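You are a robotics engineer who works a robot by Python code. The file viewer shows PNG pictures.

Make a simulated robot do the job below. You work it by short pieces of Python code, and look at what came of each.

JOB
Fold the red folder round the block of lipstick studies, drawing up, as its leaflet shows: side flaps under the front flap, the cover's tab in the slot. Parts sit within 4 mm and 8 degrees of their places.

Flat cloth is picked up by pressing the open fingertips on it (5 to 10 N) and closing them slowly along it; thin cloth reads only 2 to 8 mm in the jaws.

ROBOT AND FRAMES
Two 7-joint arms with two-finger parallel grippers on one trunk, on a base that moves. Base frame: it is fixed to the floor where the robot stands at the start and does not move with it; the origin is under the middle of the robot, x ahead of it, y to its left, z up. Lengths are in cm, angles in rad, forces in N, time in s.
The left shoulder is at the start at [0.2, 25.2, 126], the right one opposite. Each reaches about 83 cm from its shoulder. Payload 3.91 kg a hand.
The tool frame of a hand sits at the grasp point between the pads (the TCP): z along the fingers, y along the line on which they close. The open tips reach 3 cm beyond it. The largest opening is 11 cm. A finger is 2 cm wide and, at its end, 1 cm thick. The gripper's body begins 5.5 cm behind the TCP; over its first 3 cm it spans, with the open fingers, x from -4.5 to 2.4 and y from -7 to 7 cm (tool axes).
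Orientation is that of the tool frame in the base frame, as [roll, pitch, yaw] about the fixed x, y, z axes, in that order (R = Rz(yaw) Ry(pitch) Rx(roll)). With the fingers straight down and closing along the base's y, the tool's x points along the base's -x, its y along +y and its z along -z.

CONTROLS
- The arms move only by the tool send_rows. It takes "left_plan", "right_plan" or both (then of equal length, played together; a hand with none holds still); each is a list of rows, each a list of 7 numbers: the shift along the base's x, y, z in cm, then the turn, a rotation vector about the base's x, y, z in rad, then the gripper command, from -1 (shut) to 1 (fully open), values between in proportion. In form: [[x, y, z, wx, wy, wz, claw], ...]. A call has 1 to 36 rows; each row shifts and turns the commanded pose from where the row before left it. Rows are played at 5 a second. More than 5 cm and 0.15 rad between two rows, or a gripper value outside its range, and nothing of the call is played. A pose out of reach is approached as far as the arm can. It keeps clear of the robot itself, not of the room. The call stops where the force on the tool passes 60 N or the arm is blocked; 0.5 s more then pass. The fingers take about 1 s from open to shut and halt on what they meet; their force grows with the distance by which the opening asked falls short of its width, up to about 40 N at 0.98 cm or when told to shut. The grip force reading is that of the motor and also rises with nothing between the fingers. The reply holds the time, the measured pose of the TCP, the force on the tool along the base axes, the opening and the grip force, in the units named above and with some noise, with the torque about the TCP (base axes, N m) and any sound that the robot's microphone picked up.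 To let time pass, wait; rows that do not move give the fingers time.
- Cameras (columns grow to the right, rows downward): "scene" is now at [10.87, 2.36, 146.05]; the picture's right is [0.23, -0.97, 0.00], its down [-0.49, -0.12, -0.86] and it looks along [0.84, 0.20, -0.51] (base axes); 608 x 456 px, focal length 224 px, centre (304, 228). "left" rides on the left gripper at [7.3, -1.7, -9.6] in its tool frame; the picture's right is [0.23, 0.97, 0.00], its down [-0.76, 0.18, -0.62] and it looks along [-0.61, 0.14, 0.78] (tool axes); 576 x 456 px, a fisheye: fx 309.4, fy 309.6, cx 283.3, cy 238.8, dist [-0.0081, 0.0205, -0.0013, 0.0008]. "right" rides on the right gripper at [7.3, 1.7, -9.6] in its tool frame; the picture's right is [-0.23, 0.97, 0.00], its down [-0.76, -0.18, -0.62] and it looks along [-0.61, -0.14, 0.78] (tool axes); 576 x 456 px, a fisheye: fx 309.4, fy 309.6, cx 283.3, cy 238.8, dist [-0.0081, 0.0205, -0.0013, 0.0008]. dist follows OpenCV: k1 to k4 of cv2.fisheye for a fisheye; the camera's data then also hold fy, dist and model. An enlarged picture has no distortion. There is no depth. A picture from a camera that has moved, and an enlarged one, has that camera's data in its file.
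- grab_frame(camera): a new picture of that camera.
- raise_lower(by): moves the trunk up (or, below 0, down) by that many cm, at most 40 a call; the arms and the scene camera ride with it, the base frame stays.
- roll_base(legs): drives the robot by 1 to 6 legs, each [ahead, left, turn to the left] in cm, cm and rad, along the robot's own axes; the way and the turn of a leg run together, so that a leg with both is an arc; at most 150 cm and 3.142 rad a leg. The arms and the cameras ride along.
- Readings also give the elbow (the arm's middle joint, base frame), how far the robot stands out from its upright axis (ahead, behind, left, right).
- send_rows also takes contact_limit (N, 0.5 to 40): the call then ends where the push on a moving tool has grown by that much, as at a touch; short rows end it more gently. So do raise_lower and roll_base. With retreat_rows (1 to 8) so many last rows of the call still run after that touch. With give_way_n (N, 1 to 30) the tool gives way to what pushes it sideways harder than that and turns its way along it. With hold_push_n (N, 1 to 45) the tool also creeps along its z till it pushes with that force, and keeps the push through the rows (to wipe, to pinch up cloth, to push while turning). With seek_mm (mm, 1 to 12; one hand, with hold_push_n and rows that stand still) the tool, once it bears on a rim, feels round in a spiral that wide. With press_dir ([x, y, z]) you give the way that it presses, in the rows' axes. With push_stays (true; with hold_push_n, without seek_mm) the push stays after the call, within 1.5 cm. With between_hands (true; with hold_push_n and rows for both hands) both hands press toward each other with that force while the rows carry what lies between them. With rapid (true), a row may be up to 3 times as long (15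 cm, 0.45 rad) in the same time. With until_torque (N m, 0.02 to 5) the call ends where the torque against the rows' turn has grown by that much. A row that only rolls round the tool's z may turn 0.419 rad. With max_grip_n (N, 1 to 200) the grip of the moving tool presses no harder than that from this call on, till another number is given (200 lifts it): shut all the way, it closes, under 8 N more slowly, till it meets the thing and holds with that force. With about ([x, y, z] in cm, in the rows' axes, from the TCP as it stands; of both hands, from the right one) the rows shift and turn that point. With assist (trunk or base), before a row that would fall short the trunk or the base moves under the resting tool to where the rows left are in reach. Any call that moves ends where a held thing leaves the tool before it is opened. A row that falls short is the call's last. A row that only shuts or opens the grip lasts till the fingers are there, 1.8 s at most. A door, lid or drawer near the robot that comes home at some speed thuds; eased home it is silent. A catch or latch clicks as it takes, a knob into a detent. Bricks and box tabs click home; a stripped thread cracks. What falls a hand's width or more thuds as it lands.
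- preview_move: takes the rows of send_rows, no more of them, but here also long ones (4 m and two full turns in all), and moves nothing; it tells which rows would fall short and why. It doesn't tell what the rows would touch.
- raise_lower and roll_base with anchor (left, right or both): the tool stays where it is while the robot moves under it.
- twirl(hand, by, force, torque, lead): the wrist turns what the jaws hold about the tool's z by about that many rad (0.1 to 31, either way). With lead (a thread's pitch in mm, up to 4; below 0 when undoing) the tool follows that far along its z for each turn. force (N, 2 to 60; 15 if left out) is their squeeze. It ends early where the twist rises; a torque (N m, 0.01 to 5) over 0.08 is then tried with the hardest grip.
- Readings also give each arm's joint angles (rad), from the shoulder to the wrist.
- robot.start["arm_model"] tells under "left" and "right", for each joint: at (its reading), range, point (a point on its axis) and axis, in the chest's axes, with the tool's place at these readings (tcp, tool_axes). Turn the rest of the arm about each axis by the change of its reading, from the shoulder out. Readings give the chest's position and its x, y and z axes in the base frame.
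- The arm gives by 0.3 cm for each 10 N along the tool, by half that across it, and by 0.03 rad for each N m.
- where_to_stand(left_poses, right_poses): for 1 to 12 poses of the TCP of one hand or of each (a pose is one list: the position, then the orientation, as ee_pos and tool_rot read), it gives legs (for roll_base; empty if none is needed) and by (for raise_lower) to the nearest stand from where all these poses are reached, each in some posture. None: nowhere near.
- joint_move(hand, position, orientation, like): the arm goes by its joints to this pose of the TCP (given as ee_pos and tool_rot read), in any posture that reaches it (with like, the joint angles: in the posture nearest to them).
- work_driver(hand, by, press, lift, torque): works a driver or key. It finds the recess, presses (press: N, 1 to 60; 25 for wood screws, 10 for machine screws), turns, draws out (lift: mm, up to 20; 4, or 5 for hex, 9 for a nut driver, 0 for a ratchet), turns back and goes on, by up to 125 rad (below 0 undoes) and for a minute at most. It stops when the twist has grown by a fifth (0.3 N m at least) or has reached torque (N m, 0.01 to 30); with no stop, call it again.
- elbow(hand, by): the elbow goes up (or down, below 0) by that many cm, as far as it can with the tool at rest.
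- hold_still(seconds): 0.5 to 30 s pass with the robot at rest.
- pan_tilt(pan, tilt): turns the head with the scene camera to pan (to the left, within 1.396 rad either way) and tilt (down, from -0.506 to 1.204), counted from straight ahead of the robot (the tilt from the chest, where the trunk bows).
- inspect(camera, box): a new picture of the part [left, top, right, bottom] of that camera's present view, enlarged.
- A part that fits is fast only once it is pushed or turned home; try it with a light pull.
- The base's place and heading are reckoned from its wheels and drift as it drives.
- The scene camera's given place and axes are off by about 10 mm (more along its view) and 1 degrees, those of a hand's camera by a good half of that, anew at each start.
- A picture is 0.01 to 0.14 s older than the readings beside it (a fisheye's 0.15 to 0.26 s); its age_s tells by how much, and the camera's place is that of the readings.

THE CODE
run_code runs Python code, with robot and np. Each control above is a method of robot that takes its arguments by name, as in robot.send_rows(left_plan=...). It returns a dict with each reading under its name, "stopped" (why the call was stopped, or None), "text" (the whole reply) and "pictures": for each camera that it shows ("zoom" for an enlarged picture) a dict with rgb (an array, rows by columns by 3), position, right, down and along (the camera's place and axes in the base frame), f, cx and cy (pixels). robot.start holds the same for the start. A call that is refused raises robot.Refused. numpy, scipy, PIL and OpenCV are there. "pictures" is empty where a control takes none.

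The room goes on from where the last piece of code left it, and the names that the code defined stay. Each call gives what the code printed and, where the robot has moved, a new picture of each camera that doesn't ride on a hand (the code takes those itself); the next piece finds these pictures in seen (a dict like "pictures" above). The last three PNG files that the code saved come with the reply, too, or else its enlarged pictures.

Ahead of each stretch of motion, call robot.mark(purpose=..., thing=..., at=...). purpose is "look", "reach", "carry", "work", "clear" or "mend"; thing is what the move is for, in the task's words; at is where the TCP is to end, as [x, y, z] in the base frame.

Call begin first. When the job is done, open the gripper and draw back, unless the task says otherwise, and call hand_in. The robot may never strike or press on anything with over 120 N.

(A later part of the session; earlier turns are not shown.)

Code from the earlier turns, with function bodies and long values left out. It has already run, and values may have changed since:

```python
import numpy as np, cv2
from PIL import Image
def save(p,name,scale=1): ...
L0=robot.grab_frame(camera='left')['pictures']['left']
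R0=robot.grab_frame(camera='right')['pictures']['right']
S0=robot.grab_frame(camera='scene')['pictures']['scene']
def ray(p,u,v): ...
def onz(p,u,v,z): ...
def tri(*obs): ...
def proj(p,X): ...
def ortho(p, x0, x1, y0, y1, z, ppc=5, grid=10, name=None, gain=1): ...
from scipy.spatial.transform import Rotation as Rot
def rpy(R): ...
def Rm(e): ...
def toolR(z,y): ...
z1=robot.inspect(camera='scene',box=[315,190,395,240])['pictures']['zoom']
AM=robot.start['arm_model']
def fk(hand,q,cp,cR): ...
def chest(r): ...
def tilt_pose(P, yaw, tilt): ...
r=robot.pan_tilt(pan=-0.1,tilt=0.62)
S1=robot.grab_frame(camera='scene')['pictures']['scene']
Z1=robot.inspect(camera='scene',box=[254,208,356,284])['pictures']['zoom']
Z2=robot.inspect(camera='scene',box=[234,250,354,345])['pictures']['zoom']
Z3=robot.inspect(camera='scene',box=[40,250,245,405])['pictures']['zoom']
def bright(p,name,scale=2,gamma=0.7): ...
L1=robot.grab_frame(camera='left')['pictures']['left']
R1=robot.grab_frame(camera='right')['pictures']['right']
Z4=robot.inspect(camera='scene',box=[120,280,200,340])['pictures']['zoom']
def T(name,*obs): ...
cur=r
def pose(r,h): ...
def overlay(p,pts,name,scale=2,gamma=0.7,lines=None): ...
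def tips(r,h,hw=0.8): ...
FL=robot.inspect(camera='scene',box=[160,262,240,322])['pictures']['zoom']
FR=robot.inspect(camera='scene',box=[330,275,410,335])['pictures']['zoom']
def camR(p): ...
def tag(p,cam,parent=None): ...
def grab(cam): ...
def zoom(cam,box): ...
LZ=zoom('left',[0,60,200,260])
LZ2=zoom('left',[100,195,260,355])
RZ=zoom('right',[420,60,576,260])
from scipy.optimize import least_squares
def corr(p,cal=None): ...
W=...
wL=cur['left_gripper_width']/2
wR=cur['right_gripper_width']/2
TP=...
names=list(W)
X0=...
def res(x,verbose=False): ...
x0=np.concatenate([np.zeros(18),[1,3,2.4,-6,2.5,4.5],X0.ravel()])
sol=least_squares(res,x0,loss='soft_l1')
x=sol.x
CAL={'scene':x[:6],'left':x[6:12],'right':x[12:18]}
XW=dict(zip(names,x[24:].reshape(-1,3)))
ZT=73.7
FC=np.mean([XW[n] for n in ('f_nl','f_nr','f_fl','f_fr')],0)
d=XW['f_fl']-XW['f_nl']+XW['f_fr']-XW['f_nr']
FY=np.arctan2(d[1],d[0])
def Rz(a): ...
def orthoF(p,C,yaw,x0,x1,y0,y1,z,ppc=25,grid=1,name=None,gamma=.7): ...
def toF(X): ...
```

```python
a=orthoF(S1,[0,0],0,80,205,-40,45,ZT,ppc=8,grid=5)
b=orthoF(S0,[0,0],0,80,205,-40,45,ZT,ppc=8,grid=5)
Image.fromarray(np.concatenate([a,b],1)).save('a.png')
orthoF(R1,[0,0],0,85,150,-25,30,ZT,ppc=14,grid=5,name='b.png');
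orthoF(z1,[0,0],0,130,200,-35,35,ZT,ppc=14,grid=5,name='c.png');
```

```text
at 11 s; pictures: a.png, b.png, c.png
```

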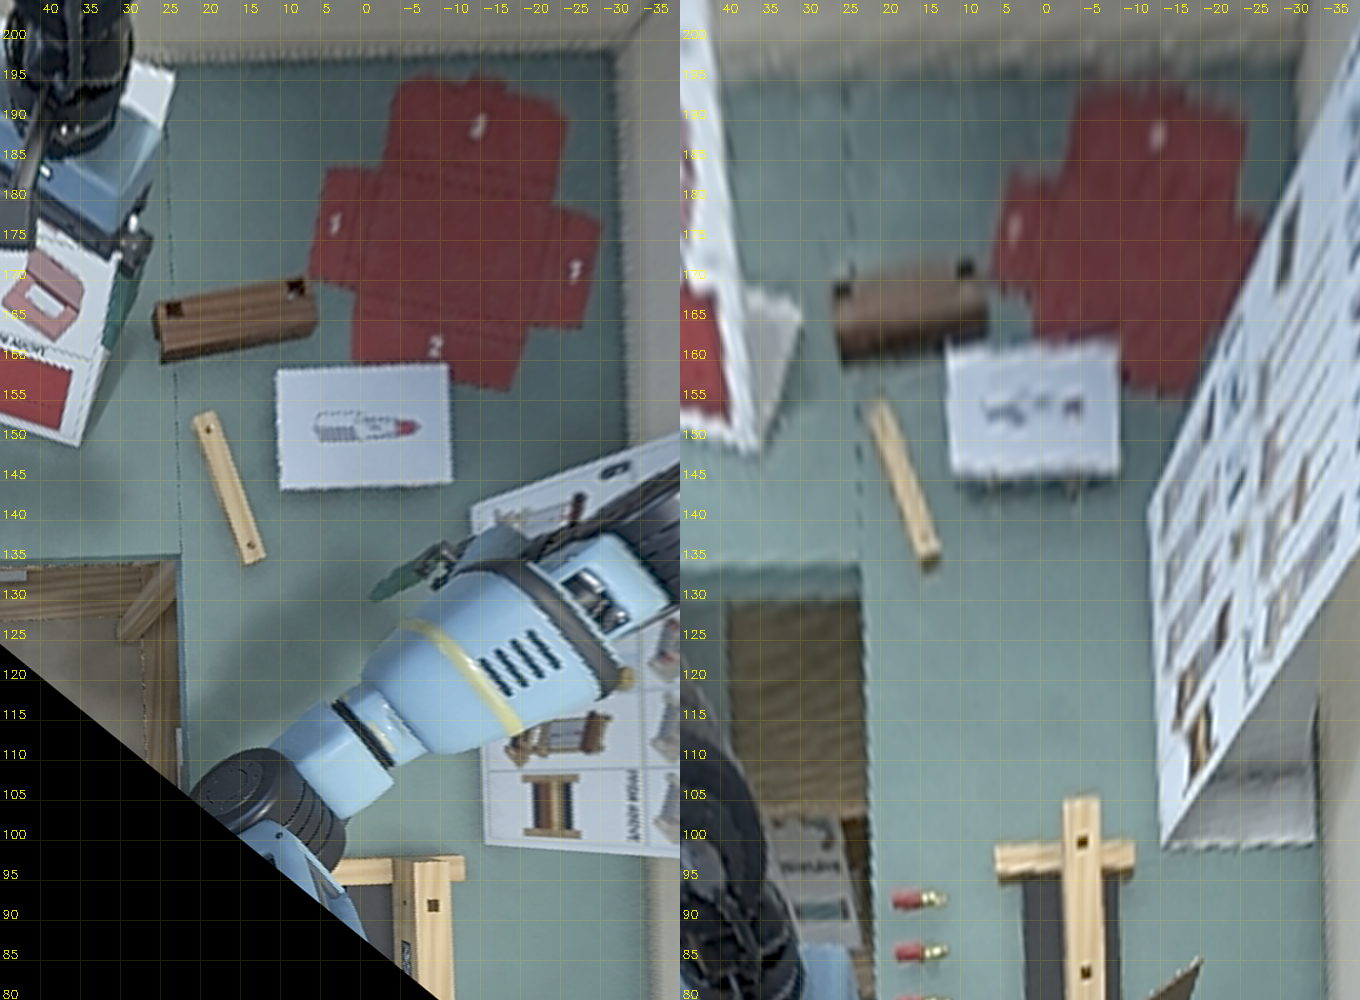

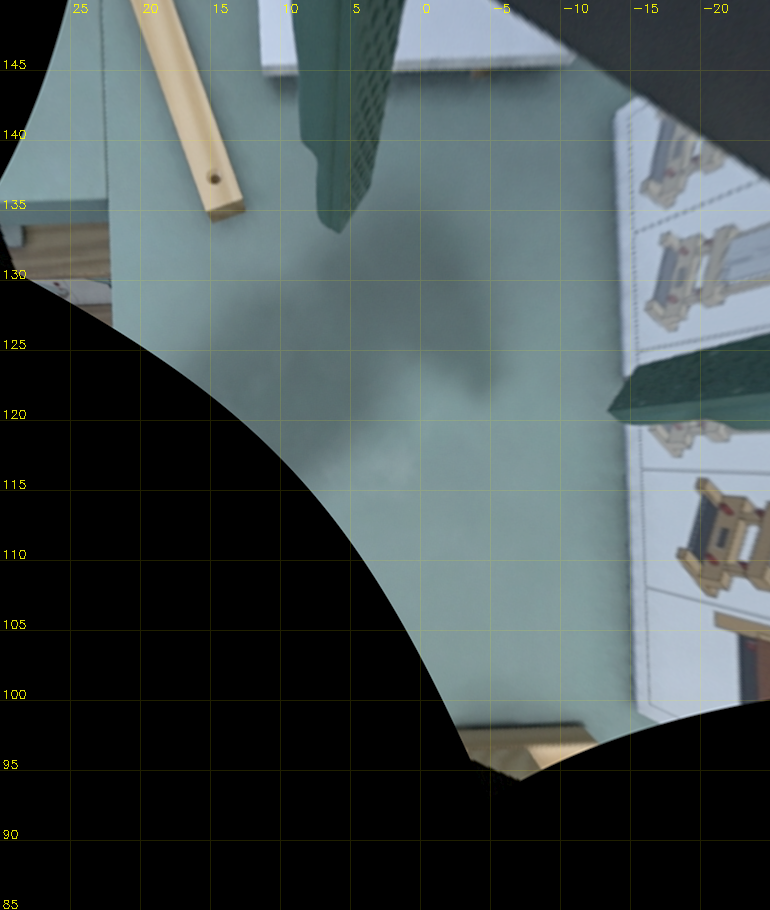

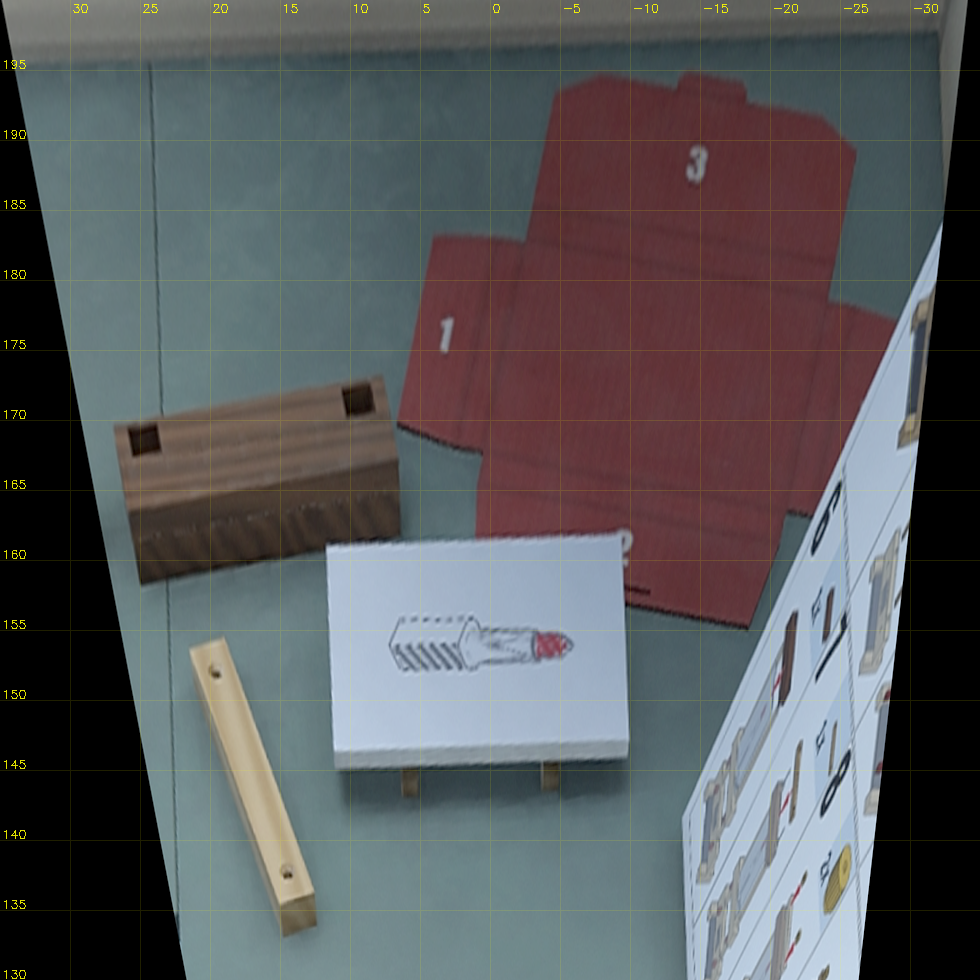

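```python
def F2W(u,v,z=ZT,C=None,yaw=None):
    C=FC if C is None else C;yaw=FY if yaw is None else yaw
    X=Rz(yaw)@np.array([u,v,0.])+[C[0],C[1],0];X[2]=z;return X
def stand_world(legs,base):
    x,y,h=base
    for a,l,t in legs:
        x+=a*np.cos(h)-l*np.sin(h);y+=a*np.sin(h)+l*np.cos(h);h+=t
    return np.array([x,y,h])
base=cur['robot x, y, heading']
for uv in [(2,15),(-2,15),(-13,7),(-13,-5),(6,15)]:
    P=list(F2W(*uv,76.8))+[np.pi,0,np.pi+FY]
    for h in ['left_poses','right_poses']:
        w=robot.where_to_stand(**{h:[P]})
        print(uv,np.round(P[:2],1),h,w['legs'],w['by'],stand_world(w['legs'],base) if w['legs'] is not None else '')
print(tri((corr(Z3),1052/2,17/2),(corr(S0),626/2,351/2)))
print(tri((corr(S1),392,219),(corr(S0),814/2,392/2)),tri((corr(S1),531,283),(corr(S0),856/2,463/2)))
o,d=ray(corr(Z3),1052/2,17/2);e=XW['leafl2']-XW['leafl'];t=((XW['leafl']-o)@e)/(d@e);print(o+t*d,np.linalg.norm(o+t*d-XW['leafl']))
```

```text
(2, 15) [178.9   2.4] left_poses [[15.0, 0.0, 0.0], [0.0, 0.0, -1.047]] -30.0 [112.41  41.96  -1.63]
(2, 15) [178.9   2.4] right_poses [[15.0, 0.0, 0.0], [0.0, 0.0, 0.524]] -40.0 [112.41  41.96  -0.06]
(-2, 15) [174.9   3.2] left_poses [[15.0, 0.0, 0.0], [0.0, 0.0, -1.047]] -20.0 [112.41  41.96  -1.63]
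(-2, 15) [174.9   3.2] right_poses [[15.0, 0.0, 0.0], [0.0, 0.0, 0.524]] -40.0 [112.41  41.96  -0.06]
(-13, 7) [162.6  -2.5] left_poses [[15.0, 0.0, 0.0], [0.0, 0.0, -0.524]] -30.0 [112.41  41.96  -1.11]
(-13, 7) [162.6  -2.5] right_poses [[15.0, 0.0, 0.0], [0.0, 0.0, 0.524]] -20.0 [112.41  41.96  -0.06]
(-13, -5) [160.3 -14.3] left_poses [[15.0, 0.0, 0.0], [0.0, 0.0, -1.047]] -30.0 [112.41  41.96  -1.63]
(-13, -5) [160.3 -14.3] right_poses [[15.0, 0.0, 0.0], [0.0, 0.0, 0.524]] -30.0 [112.41  41.96  -0.06]
(6, 15) [182.8   1.7] left_poses [[15.0, 0.0, 0.0], [0.0, 0.0, -1.047]] -30.0 [112.41  41.96  -1.63]
(6, 15) [182.8   1.7] right_poses None None 
(array([163.42,  30.63, 100.05]), [0.03, 0.03])
(array([141.93, -28.85,  99.65]), [0.2, 0.2]) (array([100.33, -30.55,  99.9 ]), [0.03, 0.03])
[163.19  30.7  100.22] 29.930856699875957
at 11 s; pictures: scene
```

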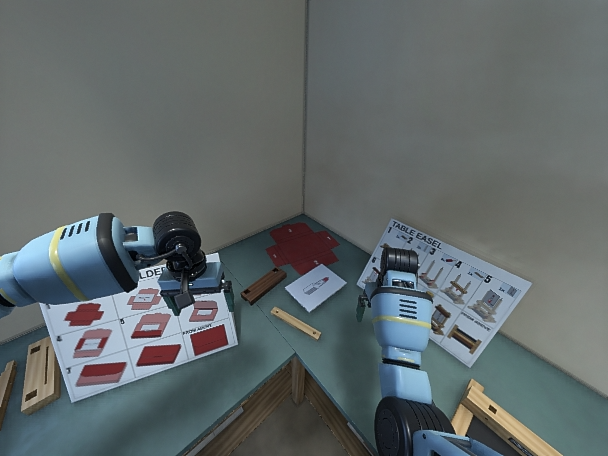

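```python
def ik(hand,P,R,cp,cR,q0,swivel=None,wq=1e-3):
    lim=np.array(AM[hand]['range'])
    def f(q):
        p,r,pts=fk(hand,q,cp,cR)
        e=list(p-P)+list(Rot.from_matrix(r@R.T).as_rotvec()*20)+list(wq*(q-q0))
        if swivel is not None: e.append(2*(swiv(hand,pts)-swivel))
        return e
    s=least_squares(f,np.clip(q0,lim[:,0]+.021,lim[:,1]-.021),bounds=(lim[:,0]+.02,lim[:,1]-.02))
    return s.x,np.linalg.norm(s.fun[:6]),fk(hand,s.x,cp,cR)[2]
def swiv(hand,pts):
    S,E,Wr=pts[1],pts[3],pts[5];a=(Wr-S)/np.linalg.norm(Wr-S)
    out=np.cross([0,0,1],a);out/=np.linalg.norm(out);up=np.cross(a,out)
    if hand=='right': out=-out
    return np.arctan2((E-S)@up,(E-S)@out)
cp,cR=chest(cur);qr=np.array(cur['right_joint angles']);ql=np.array(cur['left_joint angles'])
print(swiv('right',fk('right',qr,cp,cR)[2]),swiv('left',fk('left',ql,cp,cR)[2]))
h=cur['robot x, y, heading'][2];B=np.array(list(cur['robot x, y, heading'][:2])+[0])
Pt=B+Rz(h)@np.array([42,-26,104.]);Rt=Rm([np.pi,0,np.pi+h])
q,e,pts=ik('right',Pt,Rt,cp,cR,qr,swivel=0.0);print(Pt,q,e,pts[3])
for s in np.linspace(0,1,6):
    p,r_,pts=fk('right',qr+(q-qr)*s,cp,cR);print(p,r_[:,2],pts[3])
qR_park=q
```

```text
-1.8693009051733915 -0.06100915484633285
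[120.56   5.37 104.  ] [ 0.59 -0.38  0.24  1.99 -0.64 -1.99 -0.5 ] 7.789954948172588 [106.36  29.36  99.59]
[123.12   1.24  90.01] [ 0. -0. -1.] [103.93  23.02  98.48]
[123.41   1.58  92.03] [ 0.03 -0.06 -1.  ] [104.47  24.29  98.6 ]
[123.45   1.95  94.1 ] [ 0.06 -0.12 -0.99] [104.98  25.55  98.77]
[123.23   2.35  96.17] [ 0.09 -0.18 -0.98] [105.47  26.82  98.99]
[122.74   2.78  98.22] [ 0.11 -0.23 -0.97] [105.93  28.09  99.27]
[121.99   3.26 100.2 ] [ 0.13 -0.28 -0.95] [106.36  29.36  99.59]
at 11 s; pictures: none, as the robot has not moved
```

```python
rng=np.random.default_rng(0)
def allik(hand,P,R,cp,cR,swivel,n=14):
    lim=np.array(AM[hand]['range']);out=[]
    for _ in range(n):
        q,e,pts=ik(hand,P,R,cp,cR,rng.uniform(lim[:,0],lim[:,1])*.8,swivel,wq=1e-5)
        if e<.05 and abs(swiv(hand,pts)-swivel)<.05 and not any(np.abs(q-o[0]).max()<.1 for o in out): out.append((q,pts[3]))
    return out
for sw in (-1.2,-0.8,-0.4,0,0.4):
    for q,el in allik('right',Pt,Rt,cp,cR,sw): print(sw,q,el)
```

```text
-0.4 [ 1.15  0.82 -0.96  1.91  1.29 -1.86  0.94] [ 91.73  -2.13 114.93]
-0.4 [ 1.15  0.82 -0.96  1.91 -1.86  1.86 -2.21] [ 91.73  -2.13 114.93]
0 [ 1.62  0.91 -1.57  1.91  1.51 -1.53  0.99] [ 91.22  -4.1  124.37]
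0 [ 1.62  0.91 -1.57  1.91 -1.63  1.53 -2.15] [ 91.22  -4.1  124.37]
0.4 [ 2.08  0.82 -2.18  1.91  1.73 -1.2   0.98] [ 92.86  -2.89 133.81]
0.4 [-1.06  2.32  0.97  1.91  1.73 -1.2   0.98] [ 92.86  -2.89 133.81]
0.4 [-1.06  2.32  0.97  1.91 -1.41  1.2  -2.16] [ 92.86  -2.89 133.81]
at 11 s; pictures: none, as the robot has not moved
```

```python
Pt=B+Rz(h)@np.array([44,-24,104.]);Rt=Rm([np.pi,0,np.pi+h+0.3])
q,e,pts=ik('right',Pt,Rt,cp,cR,np.array([1.62,0.91,-1.57,1.91,1.51,-1.53,0.99]),swivel=0.0);print(Pt,q,e,pts[3])
for s in np.linspace(0,1,8):
    p,r_,pts=fk('right',qr+(q-qr)*s,cp,cR);print(p,r_[:,2],pts[3],pts[5])
qR_park=q
def chest_at(x,y,hd,by,b=None,pitch=None):
    b=-1.7-0.35*by if b is None else b;pitch=0.12-0.008*by if pitch is None else pitch
    return np.array([x+b*np.cos(hd),y+b*np.sin(hd),126.2+by]),Rz(hd)@Rot.from_euler('y',pitch).as_matrix()
for by in (-15,-20,-25):
  c=chest_at(112.4,42,-1.63,by)
  for sw in (0,0.5,1.0,1.4):
    q,e,pts=ik('left',F2W(1,15,76.8),Rm([np.pi,0,np.pi+FY]),*c,ql,swivel=sw);print(by,sw,q,round(e,2),pts[1],pts[3])
```

```text
[123.33   5.93 104.  ] [ 1.62  0.83 -1.57  1.82  1.51 -1.53  0.69] 2.374080455160858e-08 [ 93.99  -3.53 124.38]
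[123.12   1.24  90.01] [ 0. -0. -1.] [103.93  23.02  98.48] [123.1    1.25 109.01]
[131.21  -0.26 100.18] [ 0.25 -0.18 -0.95] [105.11  17.45 101.15] [126.45   3.16 118.26]
[136.38   1.92 108.13] [ 0.43 -0.25 -0.87] [105.55  12.35 104.6 ] [128.28   6.58 124.67]
[138.64   5.5  112.21] [ 0.51 -0.23 -0.83] [105.14   7.8  108.58] [129.04   9.94 127.99]
[138.19   8.23 112.44] [ 0.48 -0.2  -0.85] [103.77   3.87 112.83] [129.01  11.95 128.65]
[135.26   8.92 110.1 ] [ 0.37 -0.16 -0.92] [101.43   0.64 117.07] [128.2   11.9  127.49]
[130.11   7.75 106.87] [ 0.2  -0.1  -0.98] [ 98.13  -1.85 121.02] [126.41   9.71 125.4 ]
[123.33   5.93 104.  ] [ 0.  0. -1.] [ 93.99  -3.53 124.38] [123.33   5.93 123.  ]
-15 0 [ 0.06  1.34  0.02  1.33 -1.75  1.36 -1.95] 0.0 [137.23  35.03 110.72] [169.52  31.51 102.84]
-15 0.5 [ 2.27  1.52 -2.55  1.33 -1.41  1.07 -1.95] 0.02 [137.23  35.03 110.72] [170.07  28.87 110.02]
-15 1.0 [ 2.25  1.51 -2.55  1.32 -1.39  1.07 -1.95] 0.19 [137.23  35.03 110.72] [170.01  28.54 110.13]
-15 1.4 [ 2.24  1.5  -2.55  1.31 -1.38  1.07 -1.96] 0.32 [137.23  35.03 110.72] [169.96  28.29 110.2 ]
-20 0 [ 2.68  1.74 -2.55  1.45 -1.67  1.41 -1.92] 0.02 [137.13  33.3  105.65] [170.22  32.09 101.15]
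-20 0.5 [ 0.39  1.73 -0.62  1.45 -1.33  1.09 -1.94] 0.0 [137.13  33.3  105.65] [170.1   29.27 109.33]
-20 1.0 [-0.18  2.01 -0.46  1.45 -0.85  0.79 -2.14] 0.0 [137.13  33.3  105.65] [167.3   23.39 116.05]
-20 1.4 [-0.42  2.23 -0.57  1.45 -0.28  0.64 -2.49] 0.0 [137.13  33.3  105.65] [163.5   17.48 118.73]
-25 0 [ 2.27  1.76 -2.01  1.53 -1.64  1.5  -1.91] 0.0 [137.03  31.58 100.57] [170.34  32.49  98.03]
-25 0.5 [ 0.67  1.84 -0.81  1.53 -1.28  1.15 -1.96] 0.0 [137.03  31.58 100.57] [169.67  29.97 107.57]
-25 1.0 [ 0.09  2.1  -0.64  1.53 -0.81  0.84 -2.17] 0.0 [137.03  31.58 100.57] [166.33  24.06 114.78]
-25 1.4 [-0.19  2.31 -0.71  1.53 -0.27  0.69 -2.53] 0.0 [137.03  31.58 100.57] [162.27  17.86 117.64]
at 11 s; pictures: none, as the robot has not moved
```

```python
def show(r,hs=('left','right')):
    print('t',r['t'],'stopped',r['stopped'],'base',r['robot x, y, heading'],'chest',r['chest position'],round(float(np.arcsin(-r['chest axes'][0][2])),3))
    for h in hs:
        print(' ',h,np.array(r[h+'_ee_pos']),np.round(r[h+'_tool_rot'],3).tolist(),'F',r[h+'_contact_force'],'T',r[h+'_wrist_torque'],'w',r[h+'_gripper_width'],'g',r[h+'_grasp_force'],'elb',r[h+'_elbow'],'q',np.array(r[h+'_joint angles']))
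robot.mark(purpose='reach',thing='red folder',at=[155,15,104])
cur=robot.joint_move(hand='right',position=list(Pt),orientation=list(rpy(Rt)),like=list(qR_park));show(cur)
def arcleg(base,tgt):
    th=tgt[2]-base[2];d=(Rz(-base[2])@np.array([tgt[0]-base[0],tgt[1]-base[1],0]))[:2]
    if abs(th)<1e-4: return [float(d[0]),float(d[1]),0.]
    a,b=np.sin(th)/th,(1-np.cos(th))/th
    v=np.linalg.solve([[a,-b],[b,a]],d);return [float(v[0]),float(v[1]),float(th)]
leg=arcleg(cur['robot x, y, heading'],[111.5,42.5,-0.06]);print(leg)
cur=robot.roll_base(legs=[leg]);show(cur)
```

```text
t 16.0 stopped None base [99.9, 50.24, -0.585] chest [98.28, 50.95, 126.29] 0.118
  left [146.73  40.59 102.1 ] [-3.14, -0.001, 2.554] F [-0.6, -0.1, -0.1] T [0.0, 0.0, -0.01] w 11.01 g 0.1 elb [147.23, 71.04, 122.11] q [ 1.54  0.69 -1.52  1.78 -1.7   1.55 -2.05]
  right [123.38   6.01 103.97] [-3.14, 0.002, 2.859] F [-0.6, -0.9, 0.7] T [0.02, 0.02, -0.01] w 10.99 g 0.0 elb [93.98, -3.45, 123.47] q [ 1.57  0.83 -1.51  1.82  1.49 -1.57  0.69]
[13.610853763227201, -3.706908921483573, 0.5249999999999999]
t 18.3 stopped None base [111.46, 42.02, -0.074] chest [109.67, 42.3, 126.3] 0.119
  left [156.89  56.9  102.  ] [-3.141, 0.0, 3.07] F [0.1, 0.6, -0.5] T [0.03, 0.0, 0.04] w 11.01 g 0.0 elb [141.9, 83.79, 122.16] q [ 1.54  0.69 -1.52  1.78 -1.7   1.55 -2.05]
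  right [153.57  15.34 103.96] [-3.141, 0.002, -2.909] F [0.7, 1.0, 0.3] T [-0.02, -0.02, -0.02] w 10.99 g 0.2 elb [132.32, -7.28, 123.46] q [ 1.57  0.83 -1.51  1.82  1.49 -1.57  0.69]
at 18 s; pictures: scene
```

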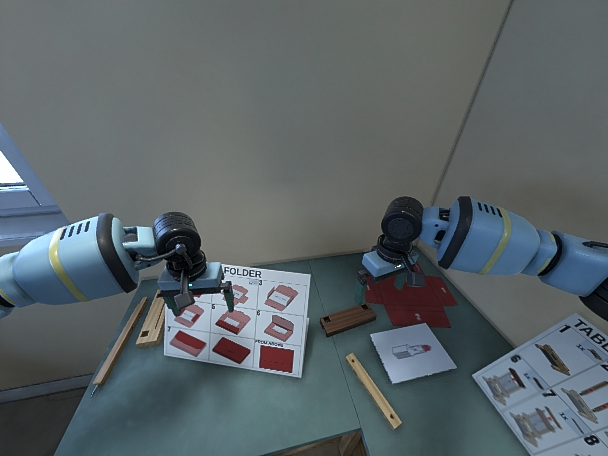

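```python
def gcmd(w): return float(np.clip(w/11*2-1,-1,1))
GR={'left':1.,'right':1.}
def mkrows(P0,R0,g0,wps,step=3.,rstep=.12):
    """wps: list of (P,R,g[,n]); None keeps"""
    rows=[]
    for wp in wps:
        P,R,g=wp[:3];P=P0 if P is None else np.array(P,float);R=R0 if R is None else R;g=g0 if g is None else g
        rv=Rot.from_matrix(R@R0.T).as_rotvec()
        n=wp[3] if len(wp)>3 else max(1,int(np.ceil(max(np.linalg.norm(P-P0)/step,np.linalg.norm(rv)/rstep))))
        for i in range(n): rows.append([float(a) for a in list((P-P0)/n)+list(rv/n)+[g0+(g-g0)*(i+1)/n]])
        P0,R0,g0=P,R,g
    return rows
def plans(left=None,right=None,step=3.,rstep=.12):
    pl={}
    for h,w in (('left',left),('right',right)):
        if w is not None: pl[h+'_plan']=mkrows(*pose(cur,h),GR[h],w,step,rstep)
    n=max(len(v) for v in pl.values())
    for v in pl.values():
        while len(v)<n: v.append([0,0,0,0,0,0,v[-1][6]])
    return pl
def go(left=None,right=None,step=3.,rstep=.12,prev=False,quiet=False,**kw):
    global cur
    pl=plans(left,right,step,rstep)
    if prev: print(robot.preview_move(**pl)['text']);return
    r=robot.send_rows(**pl,**kw);cur=r
    for k,v in pl.items(): GR[k[:-5]]=v[-1][6]
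    if not quiet: show(r,[k[:-5] for k in pl])
    return r
def Rdown(yaw): return Rm([np.pi,0,np.pi+yaw])
robot.mark(purpose='reach',thing='red folder',at=[163,8,88])
L=[([147,58,88],None,None,6)];R_=[([163,8,88],Rdown(FY),gcmd(7),6)]
go(L,R_,prev=True)
go(L,R_);
cur=robot.raise_lower(by=-28,anchor='both');show(cur);print(cur['text'])
```

```text
every row is in reach
t 20.6 stopped None base [111.47, 42.02, -0.074] chest [109.64, 42.3, 126.29] 0.119
  left [147.03  57.88  88.1 ] [-3.141, 0.0, 3.07] F [-0.5, 0.5, 0.3] T [0.04, 0.0, -0.03] w 11.01 g 0.1 elb [138.6, 86.36, 115.12] q [ 1.27  0.77 -1.67  2.   -2.02  1.35 -1.84]
  right [162.97   8.11  88.02] [3.141, 0.004, 2.951] F [-0.7, 0.2, 0.5] T [0.01, 0.02, 0.0] w 7.0 g 0.1 elb [135.41, -1.95, 116.53] q [ 1.34  0.63 -1.55  1.13  1.39 -1.28  0.64]
t 25.3 stopped None base [111.47, 42.02, -0.074] chest [118.95, 41.54, 99.0] 0.645
  left [147.05  57.84  88.09] [-3.141, 0.002, 3.07] F [0.4, -1.0, -0.2] T [0.02, 0.01, 0.02] w 11.01 g 0.0 elb [149.24, 86.85, 96.76] q [ 2.12  0.81 -1.08  2.44 -1.29  1.89 -1.48]
  right [162.93   8.12  88.02] [3.141, 0.004, 2.953] F [-0.5, -0.7, 0.0] T [-0.02, 0.01, 0.02] w 7.0 g 0.1 elb [139.56, -9.55, 97.37] q [ 2.15  0.9  -1.21  1.74  1.58 -1.88  0.94]
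t: 25.3
left_ee_pos: [147.05, 57.84, 88.09]
left_tool_rot: [-3.141, 0.002, 3.07]
left_contact_force: [0.4, -1.0, -0.2]
left_wrist_torque: [0.02, 0.01, 0.02]
left_gripper_width: 11.01
left_grasp_force: 0.0
left_joint angles: [2.119, 0.806, -1.084, 2.44, -1.29, 1.888, -1.478]
left_elbow: [149.24, 86.85, 96.76]
right_ee_pos: [162.93, 8.12, 88.02]
right_tool_rot: [3.141, 0.004, 2.953]
right_contact_force: [-0.5, -0.7, 0.0]
right_wrist_torque: [-0.02, 0.01, 0.02]
right_gripper_width: 7.0
right_grasp_force: 0.1
right_joint angles: [2.155, 0.904, -1.208, 1.735, 1.583, -1.883, 0.942]
right_elbow: [139.56, -9.55, 97.37]
trunk travel left (down, up): [-23.5, 28.0]
robot x, y, heading: [111.47, 42.02, -0.074]
stands out: [59.3, 32.2, 54.9, 57.2]
chest position: [118.95, 41.54, 99.0]
chest axes: [[0.797, -0.0582, -0.6012], [0.0728, 0.9973, 0.0], [0.5996, -0.0437, 0.7991]]
head pan, tilt: [-0.099, 0.621]
at 25 s; pictures: scene
```

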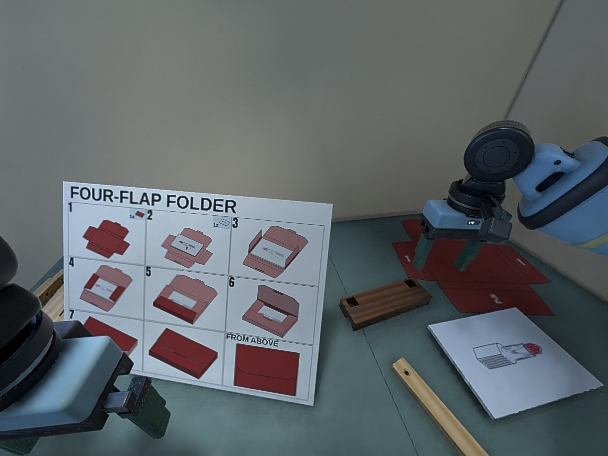

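```python
S2=grab('scene');R2=grab('right');cur2=cur
print({k:v for k,v in S2.items() if k not in('rgb','PR')})
Zl=zoom('scene',[150,205,335,400]);bright(Zl,'a.png',2,1)
Z5=zoom('scene',[380,205,570,345]);bright(Z5,'b.png',2)
bright(R2,'c.png',2)
```

```text
{'position': array([137.47,  39.21, 114.78]), 'right': array([-0.17, -0.99,  0.  ]), 'down': array([-0.57,  0.1 , -0.81]), 'along': array([ 0.8 , -0.14, -0.58]), 'f': 224.0, 'cx': 304.0, 'cy': 228.0, 'age_s': 0.048, 'cam': 'scene'}
at 25 s; pictures: a.png, b.png, c.png
```

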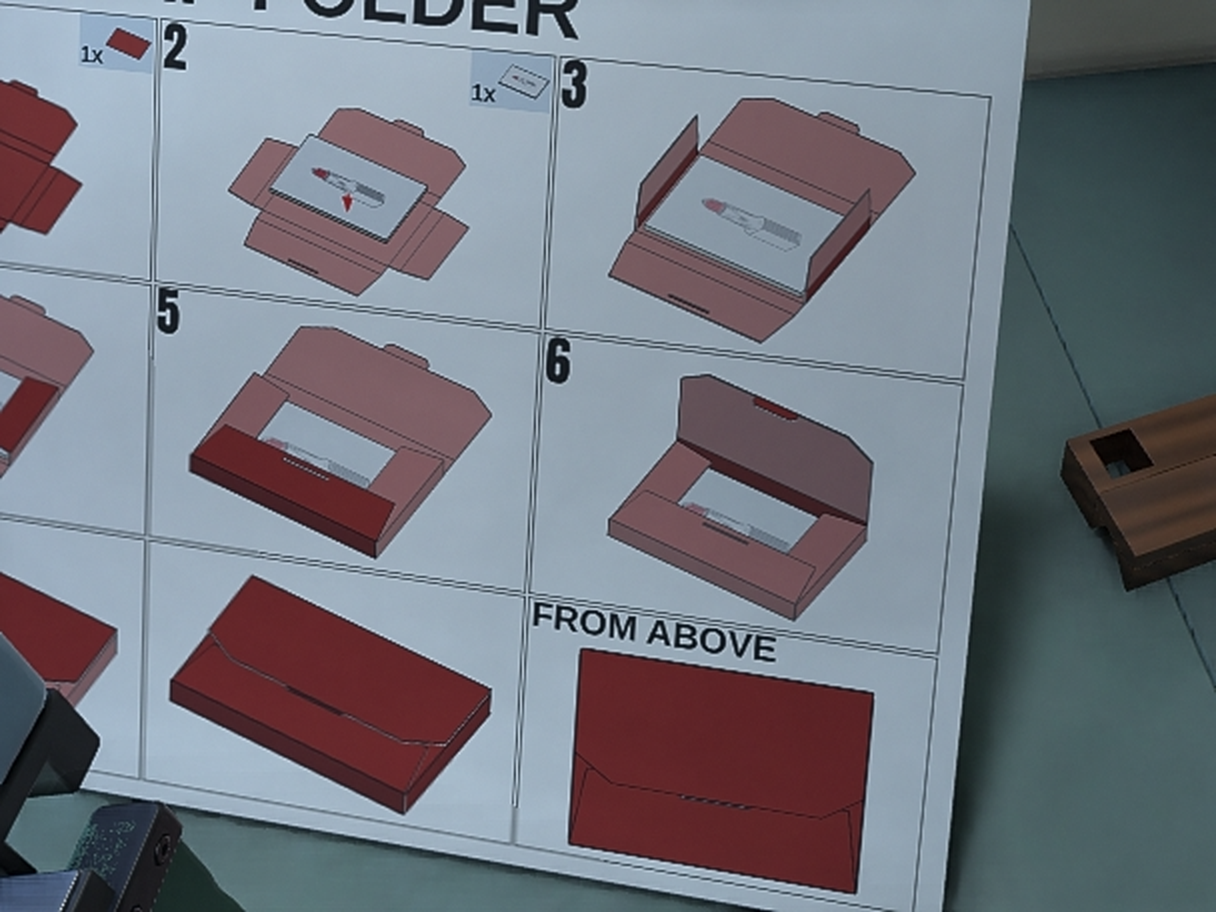

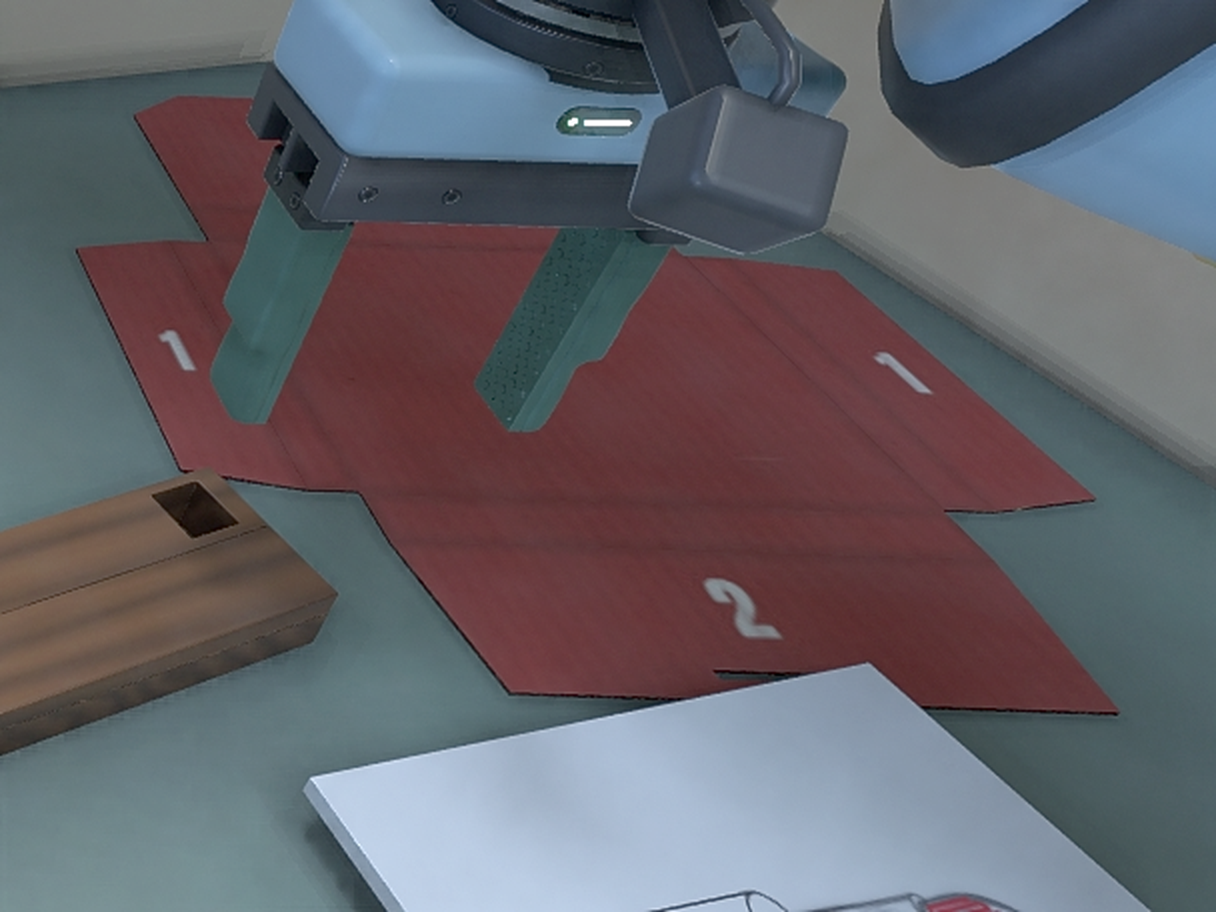

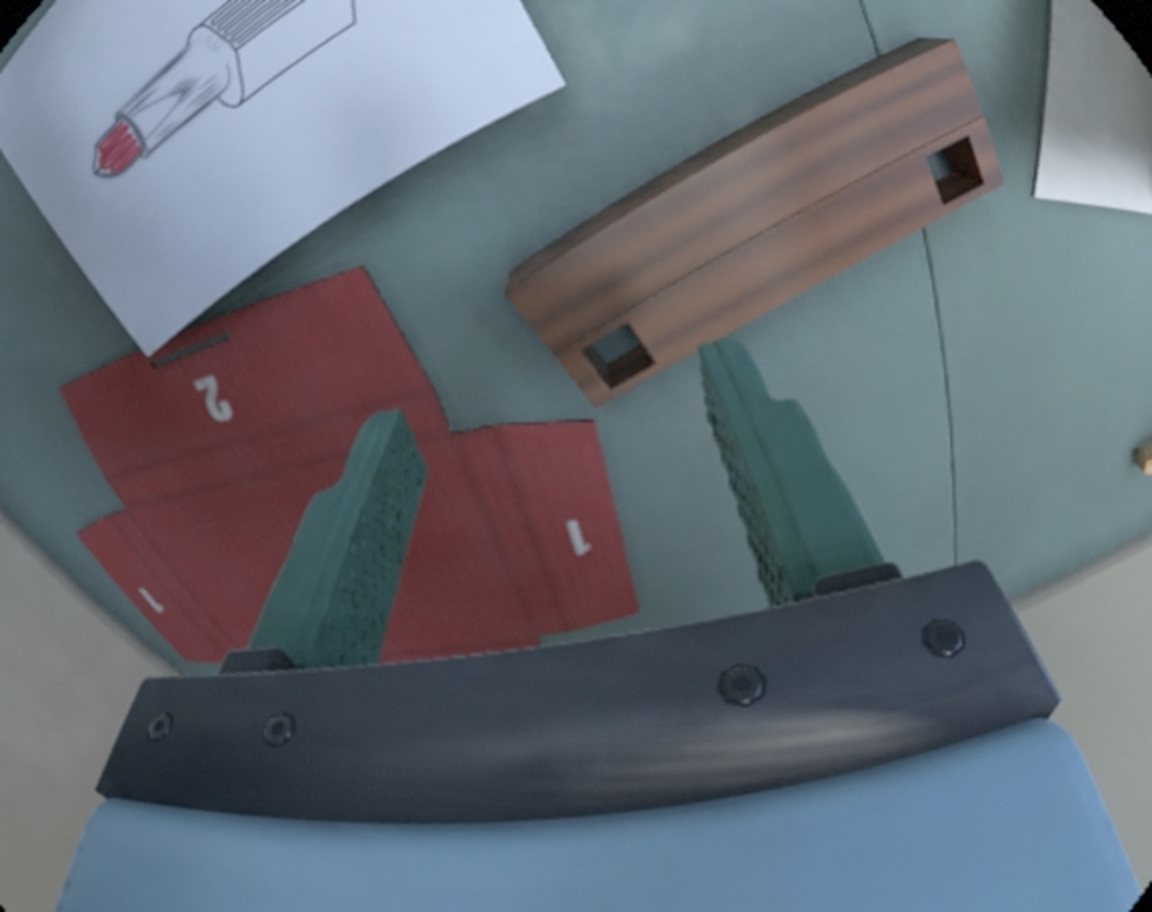

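```python
W2={'f_nl':[(Z5,360,492),(R2,450,432)],'f_fl':[(Z5,206,241),(R2,541,634)],'f_nr':[(Z5,944,511),(R2,126,510)],
'fl_far':[(Z5,76,249),(R2,638,610)],'ff_r':[(Z5,1118,713),(R2,61,388)],'b_fl':[(Z5,311,777),(R2,566,85)],'b_fr':[(Z5,869,663),(R2,149,357)],
'w_nr':[(Z5,338,594),(R2,506,292)],'w_fl':[(R2,1002,183),(Zl,1066,440)],'w_nl':[(R2,953,40),(Zl,1133,557)]}
wR2=cur2['right_gripper_width']/2
TP2=[(Z5,511,431,lambda g:[g[0],-wR2,g[1]]),(Z5,474,384,lambda g:[-g[0],-wR2,g[1]]),(Z5,267,423,lambda g:[g[0],wR2,g[1]]),
(Z5,368,194,lambda g:[g[2],g[5],g[3]]),(Z5,451,197,lambda g:[g[2],g[4],g[3]]),(R2,399,409,lambda g:[g[0],-wR2,g[1]]),(R2,427,467,lambda g:[-g[0],-wR2,g[1]]),(R2,699,348,lambda g:[g[0],wR2,g[1]])]
cur1=r
def drift(d,X): return Rz(d[2])@(X-[160,0,0])+[160+d[0],d[1],0]
def res2(xx,verbose=False):
    global cur
    keep=cur;cur=cur1;out=list(res(xx[:-3]));cur=keep
    x=xx[:-3];cal={'scene':x[:6],'left':x[6:12],'right':x[12:18]};g=x[18:24];X=dict(zip(names,x[24:].reshape(-1,3)))
    cc={id(p):corr(p,cal) for p in (Z5,R2,Zl)}
    for n,o in W2.items():
        for p,u,v in o:
            e=proj(cc[id(p)],drift(xx[-3:],X[n]))*2-[u,v];out+=list(e/2)
            if verbose: print(n,p['cam'],e)
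    P,R=pose(cur2,'right')
    for p,u,v,f in TP2:
        e=proj(cc[id(p)],P+R@np.array(f(g)))*2-[u,v];out+=list(e/3)
        if verbose: print(p['cam'],e)
    return np.array(out)
sol=least_squares(res2,np.concatenate([x,[0,0,0]]),loss='soft_l1');xx=sol.x;print(sol.cost);res2(xx,True)
print(xx[:18].reshape(3,6)*[1,1,1,57.3,57.3,57.3],xx[18:24],xx[-3:]*[1,1,57.3])
CAL={'scene':xx[:6],'left':xx[6:12],'right':xx[12:18]};XW={n:drift(xx[-3:],X) for n,X in zip(names,xx[24:-3].reshape(-1,3))}
for n in XW: print(n,XW[n])
FC=np.mean([XW[n] for n in ('f_nl','f_nr','f_fl','f_fr')],0);d=XW['f_fl']-XW['f_nl']+XW['f_fr']-XW['f_nr'];FY=np.arctan2(d[1],d[0]);print(FC,FY)
RZ2=zoom('right',[205,190,335,330]);bright(RZ2,'a.png');Z6=zoom('scene',[385,235,455,290]);bright(Z6,'b.png')
```

```text
28.332419719052247
f_nl scene [-1.    0.53]
f_nl right [2.68 1.78]
f_fl scene [1.3  0.37]
f_fl right [-2.52  2.2 ]
f_nr scene [ 0.31 -0.98]
f_nr right [ 1.37 -0.45]
fl_far scene [0.35 0.82]
fl_far right [0.37 1.8 ]
ff_r scene [-0.33  0.13]
ff_r right [-0.1  -0.91]
b_fl scene [-0.51  0.45]
b_fl right [-0.26  0.25]
b_fr scene [-0.17 -0.38]
b_fr right [-0.71 -0.71]
w_nr scene [-0.36  0.94]
w_nr right [-0.46  0.79]
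w_fl right [1.74 0.33]
w_fl scene [1.36 1.87]
w_nl right [ 1.85 -0.11]
w_nl scene [3.12 0.11]
scene [-1.76 -2.99]
scene [2.44 0.58]
scene [ 3.87 -1.19]
scene [-1.11  1.65]
scene [-1.13  0.77]
right [1.65 1.36]
right [0.26 2.48]
right [-2.47 -0.64]
[[-0.07  0.05 -0.67  0.73  0.61 -0.87]
 [-0.13 -0.68  1.51 -0.12  0.02 -0.11]
 [ 0.44 -0.33  0.01  0.56 -0.23  0.21]] [ 0.91  3.    2.2  -6.22  2.54  4.61] [-0.33 -0.09 -0.07]
corner [135.65  22.26  73.59]
s_nr [134.61  12.26  75.11]
s_nl [133.76  14.69  75.11]
s_fl [151.64  21.01  75.11]
s_fr [152.54  18.57  75.11]
s_nlb [133.76  14.69  73.74]
b_nl [142.54  10.74  76.19]
b_nlb [142.54  10.74  75.51]
b_nr [143.27  -9.7   76.19]
b_fl [156.73  11.25  76.19]
b_fr [157.47  -9.19  76.19]
w_nl [159.16  24.92  76.2 ]
w_nlb [159.17  24.91  73.71]
w_fl [164.98  25.97  76.21]
w_nr [162.57   6.24  76.22]
w_flb [164.96  25.97  73.71]
f_nl [168.44   0.21  73.71]
f_fl [183.68  -2.78  73.71]
f_nr [164.14 -21.65  73.71]
f_fr [179.38 -24.65  73.71]
fl_far [184.08   3.67  73.64]
ff_r [155.77 -18.77  73.71]
ease [141.29 -13.9   73.96]
leafl [148.54  35.21  74.43]
leafl2 [161.28  75.07  74.52]
[173.91 -12.22  73.71] -0.19419787431660712
at 25 s; pictures: a.png, b.png
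```

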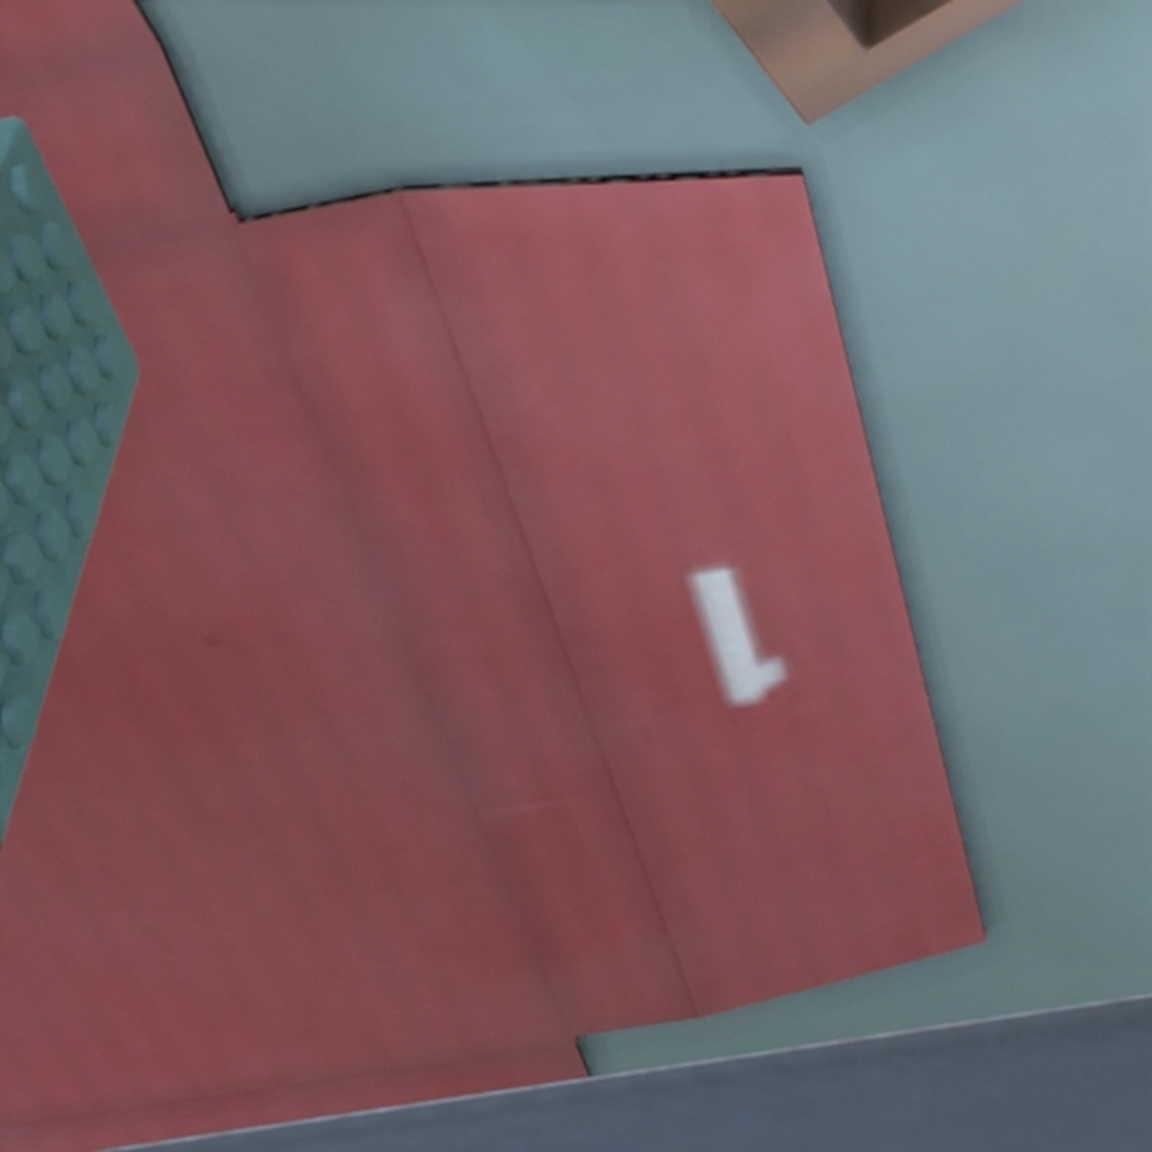

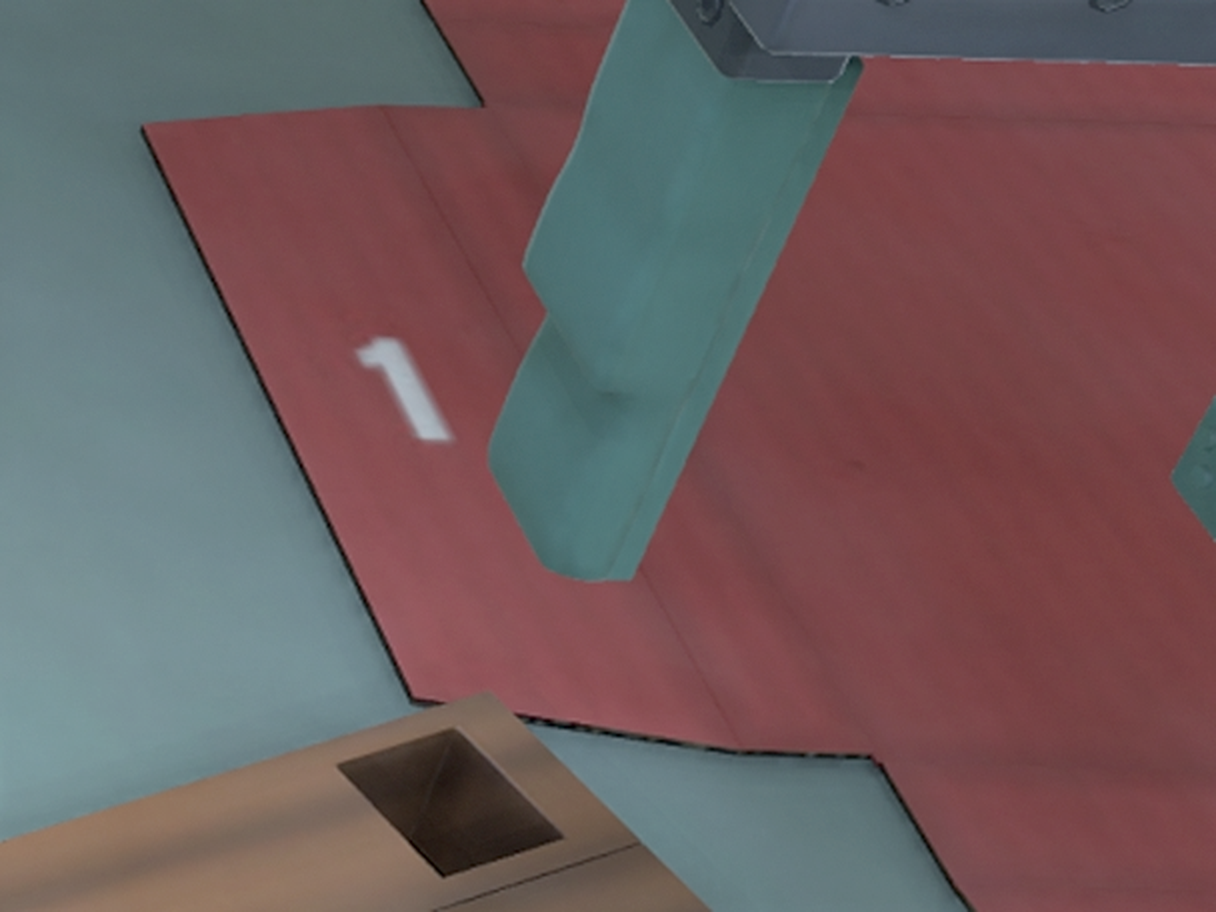

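```python
def rot(axis,a): return Rot.from_rotvec(np.array(axis,float)/np.linalg.norm(axis)*a).as_matrix()
U=Rz(FY)[:,0];V=Rz(FY)[:,1]
Rg=rot(U,-0.024)@Rdown(FY)   # +v finger lower
print(Rg[:,1])
w0=5.5
tip=F2W(1.0,15.15,ZT+1.0);Pg=tip-3*Rg[:,2]
wp=[(Pg+[-3,0.5,4],Rg,gcmd(w0)),(Pg,Rg,None,3)]
go(right=wp,prev=True)
Rt45=rot(U,0.85)@Rg;piv=F2W(1,11.6,ZT)
go(right=wp+[(piv+rot(U,0.85)@(Pg-[0,0,1]-piv),Rt45,None)],prev=True)
robot.mark(purpose='reach',thing='red folder',at=list(Pg))
go(right=wp);
R3=zoom('right',[170,130,400,330]);Z7=zoom('scene',[385,235,455,290])
def prof(C=None,yaw=None): return [F2W(u,v,ZT+.03,C,yaw) for u,v in [(7.65,11.05),(7.6,13.05),(6.85,17.5),(-6.85,17.5),(-7.6,13.05),(-7.65,11.05),(7.65,11.05),(7.6,13.05),(-7.6,13.05)]]
overlay(corr(R3),tips(cur,'right',.9),'a.png',lines=[prof()]);overlay(corr(Z7),tips(cur,'right',.9),'b.png',lines=[prof()]);
```

```text
[ 0.19  0.98 -0.02]
every row is in reach
every row is in reach
t 28.0 stopped None base [111.47, 42.02, -0.074] chest [118.98, 41.43, 98.77] 0.648
  right [178.16   2.38  77.6 ] [-3.12, -0.003, 2.945] F [0.0, -0.2, -0.3] T [0.01, -0.02, 0.01] w 5.46 g 0.1 elb [147.78, -0.53, 94.94] q [ 2.12  0.54 -1.36  0.83  1.38 -1.64  0.4 ]
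at 28 s; pictures: scene, a.png, b.png
```

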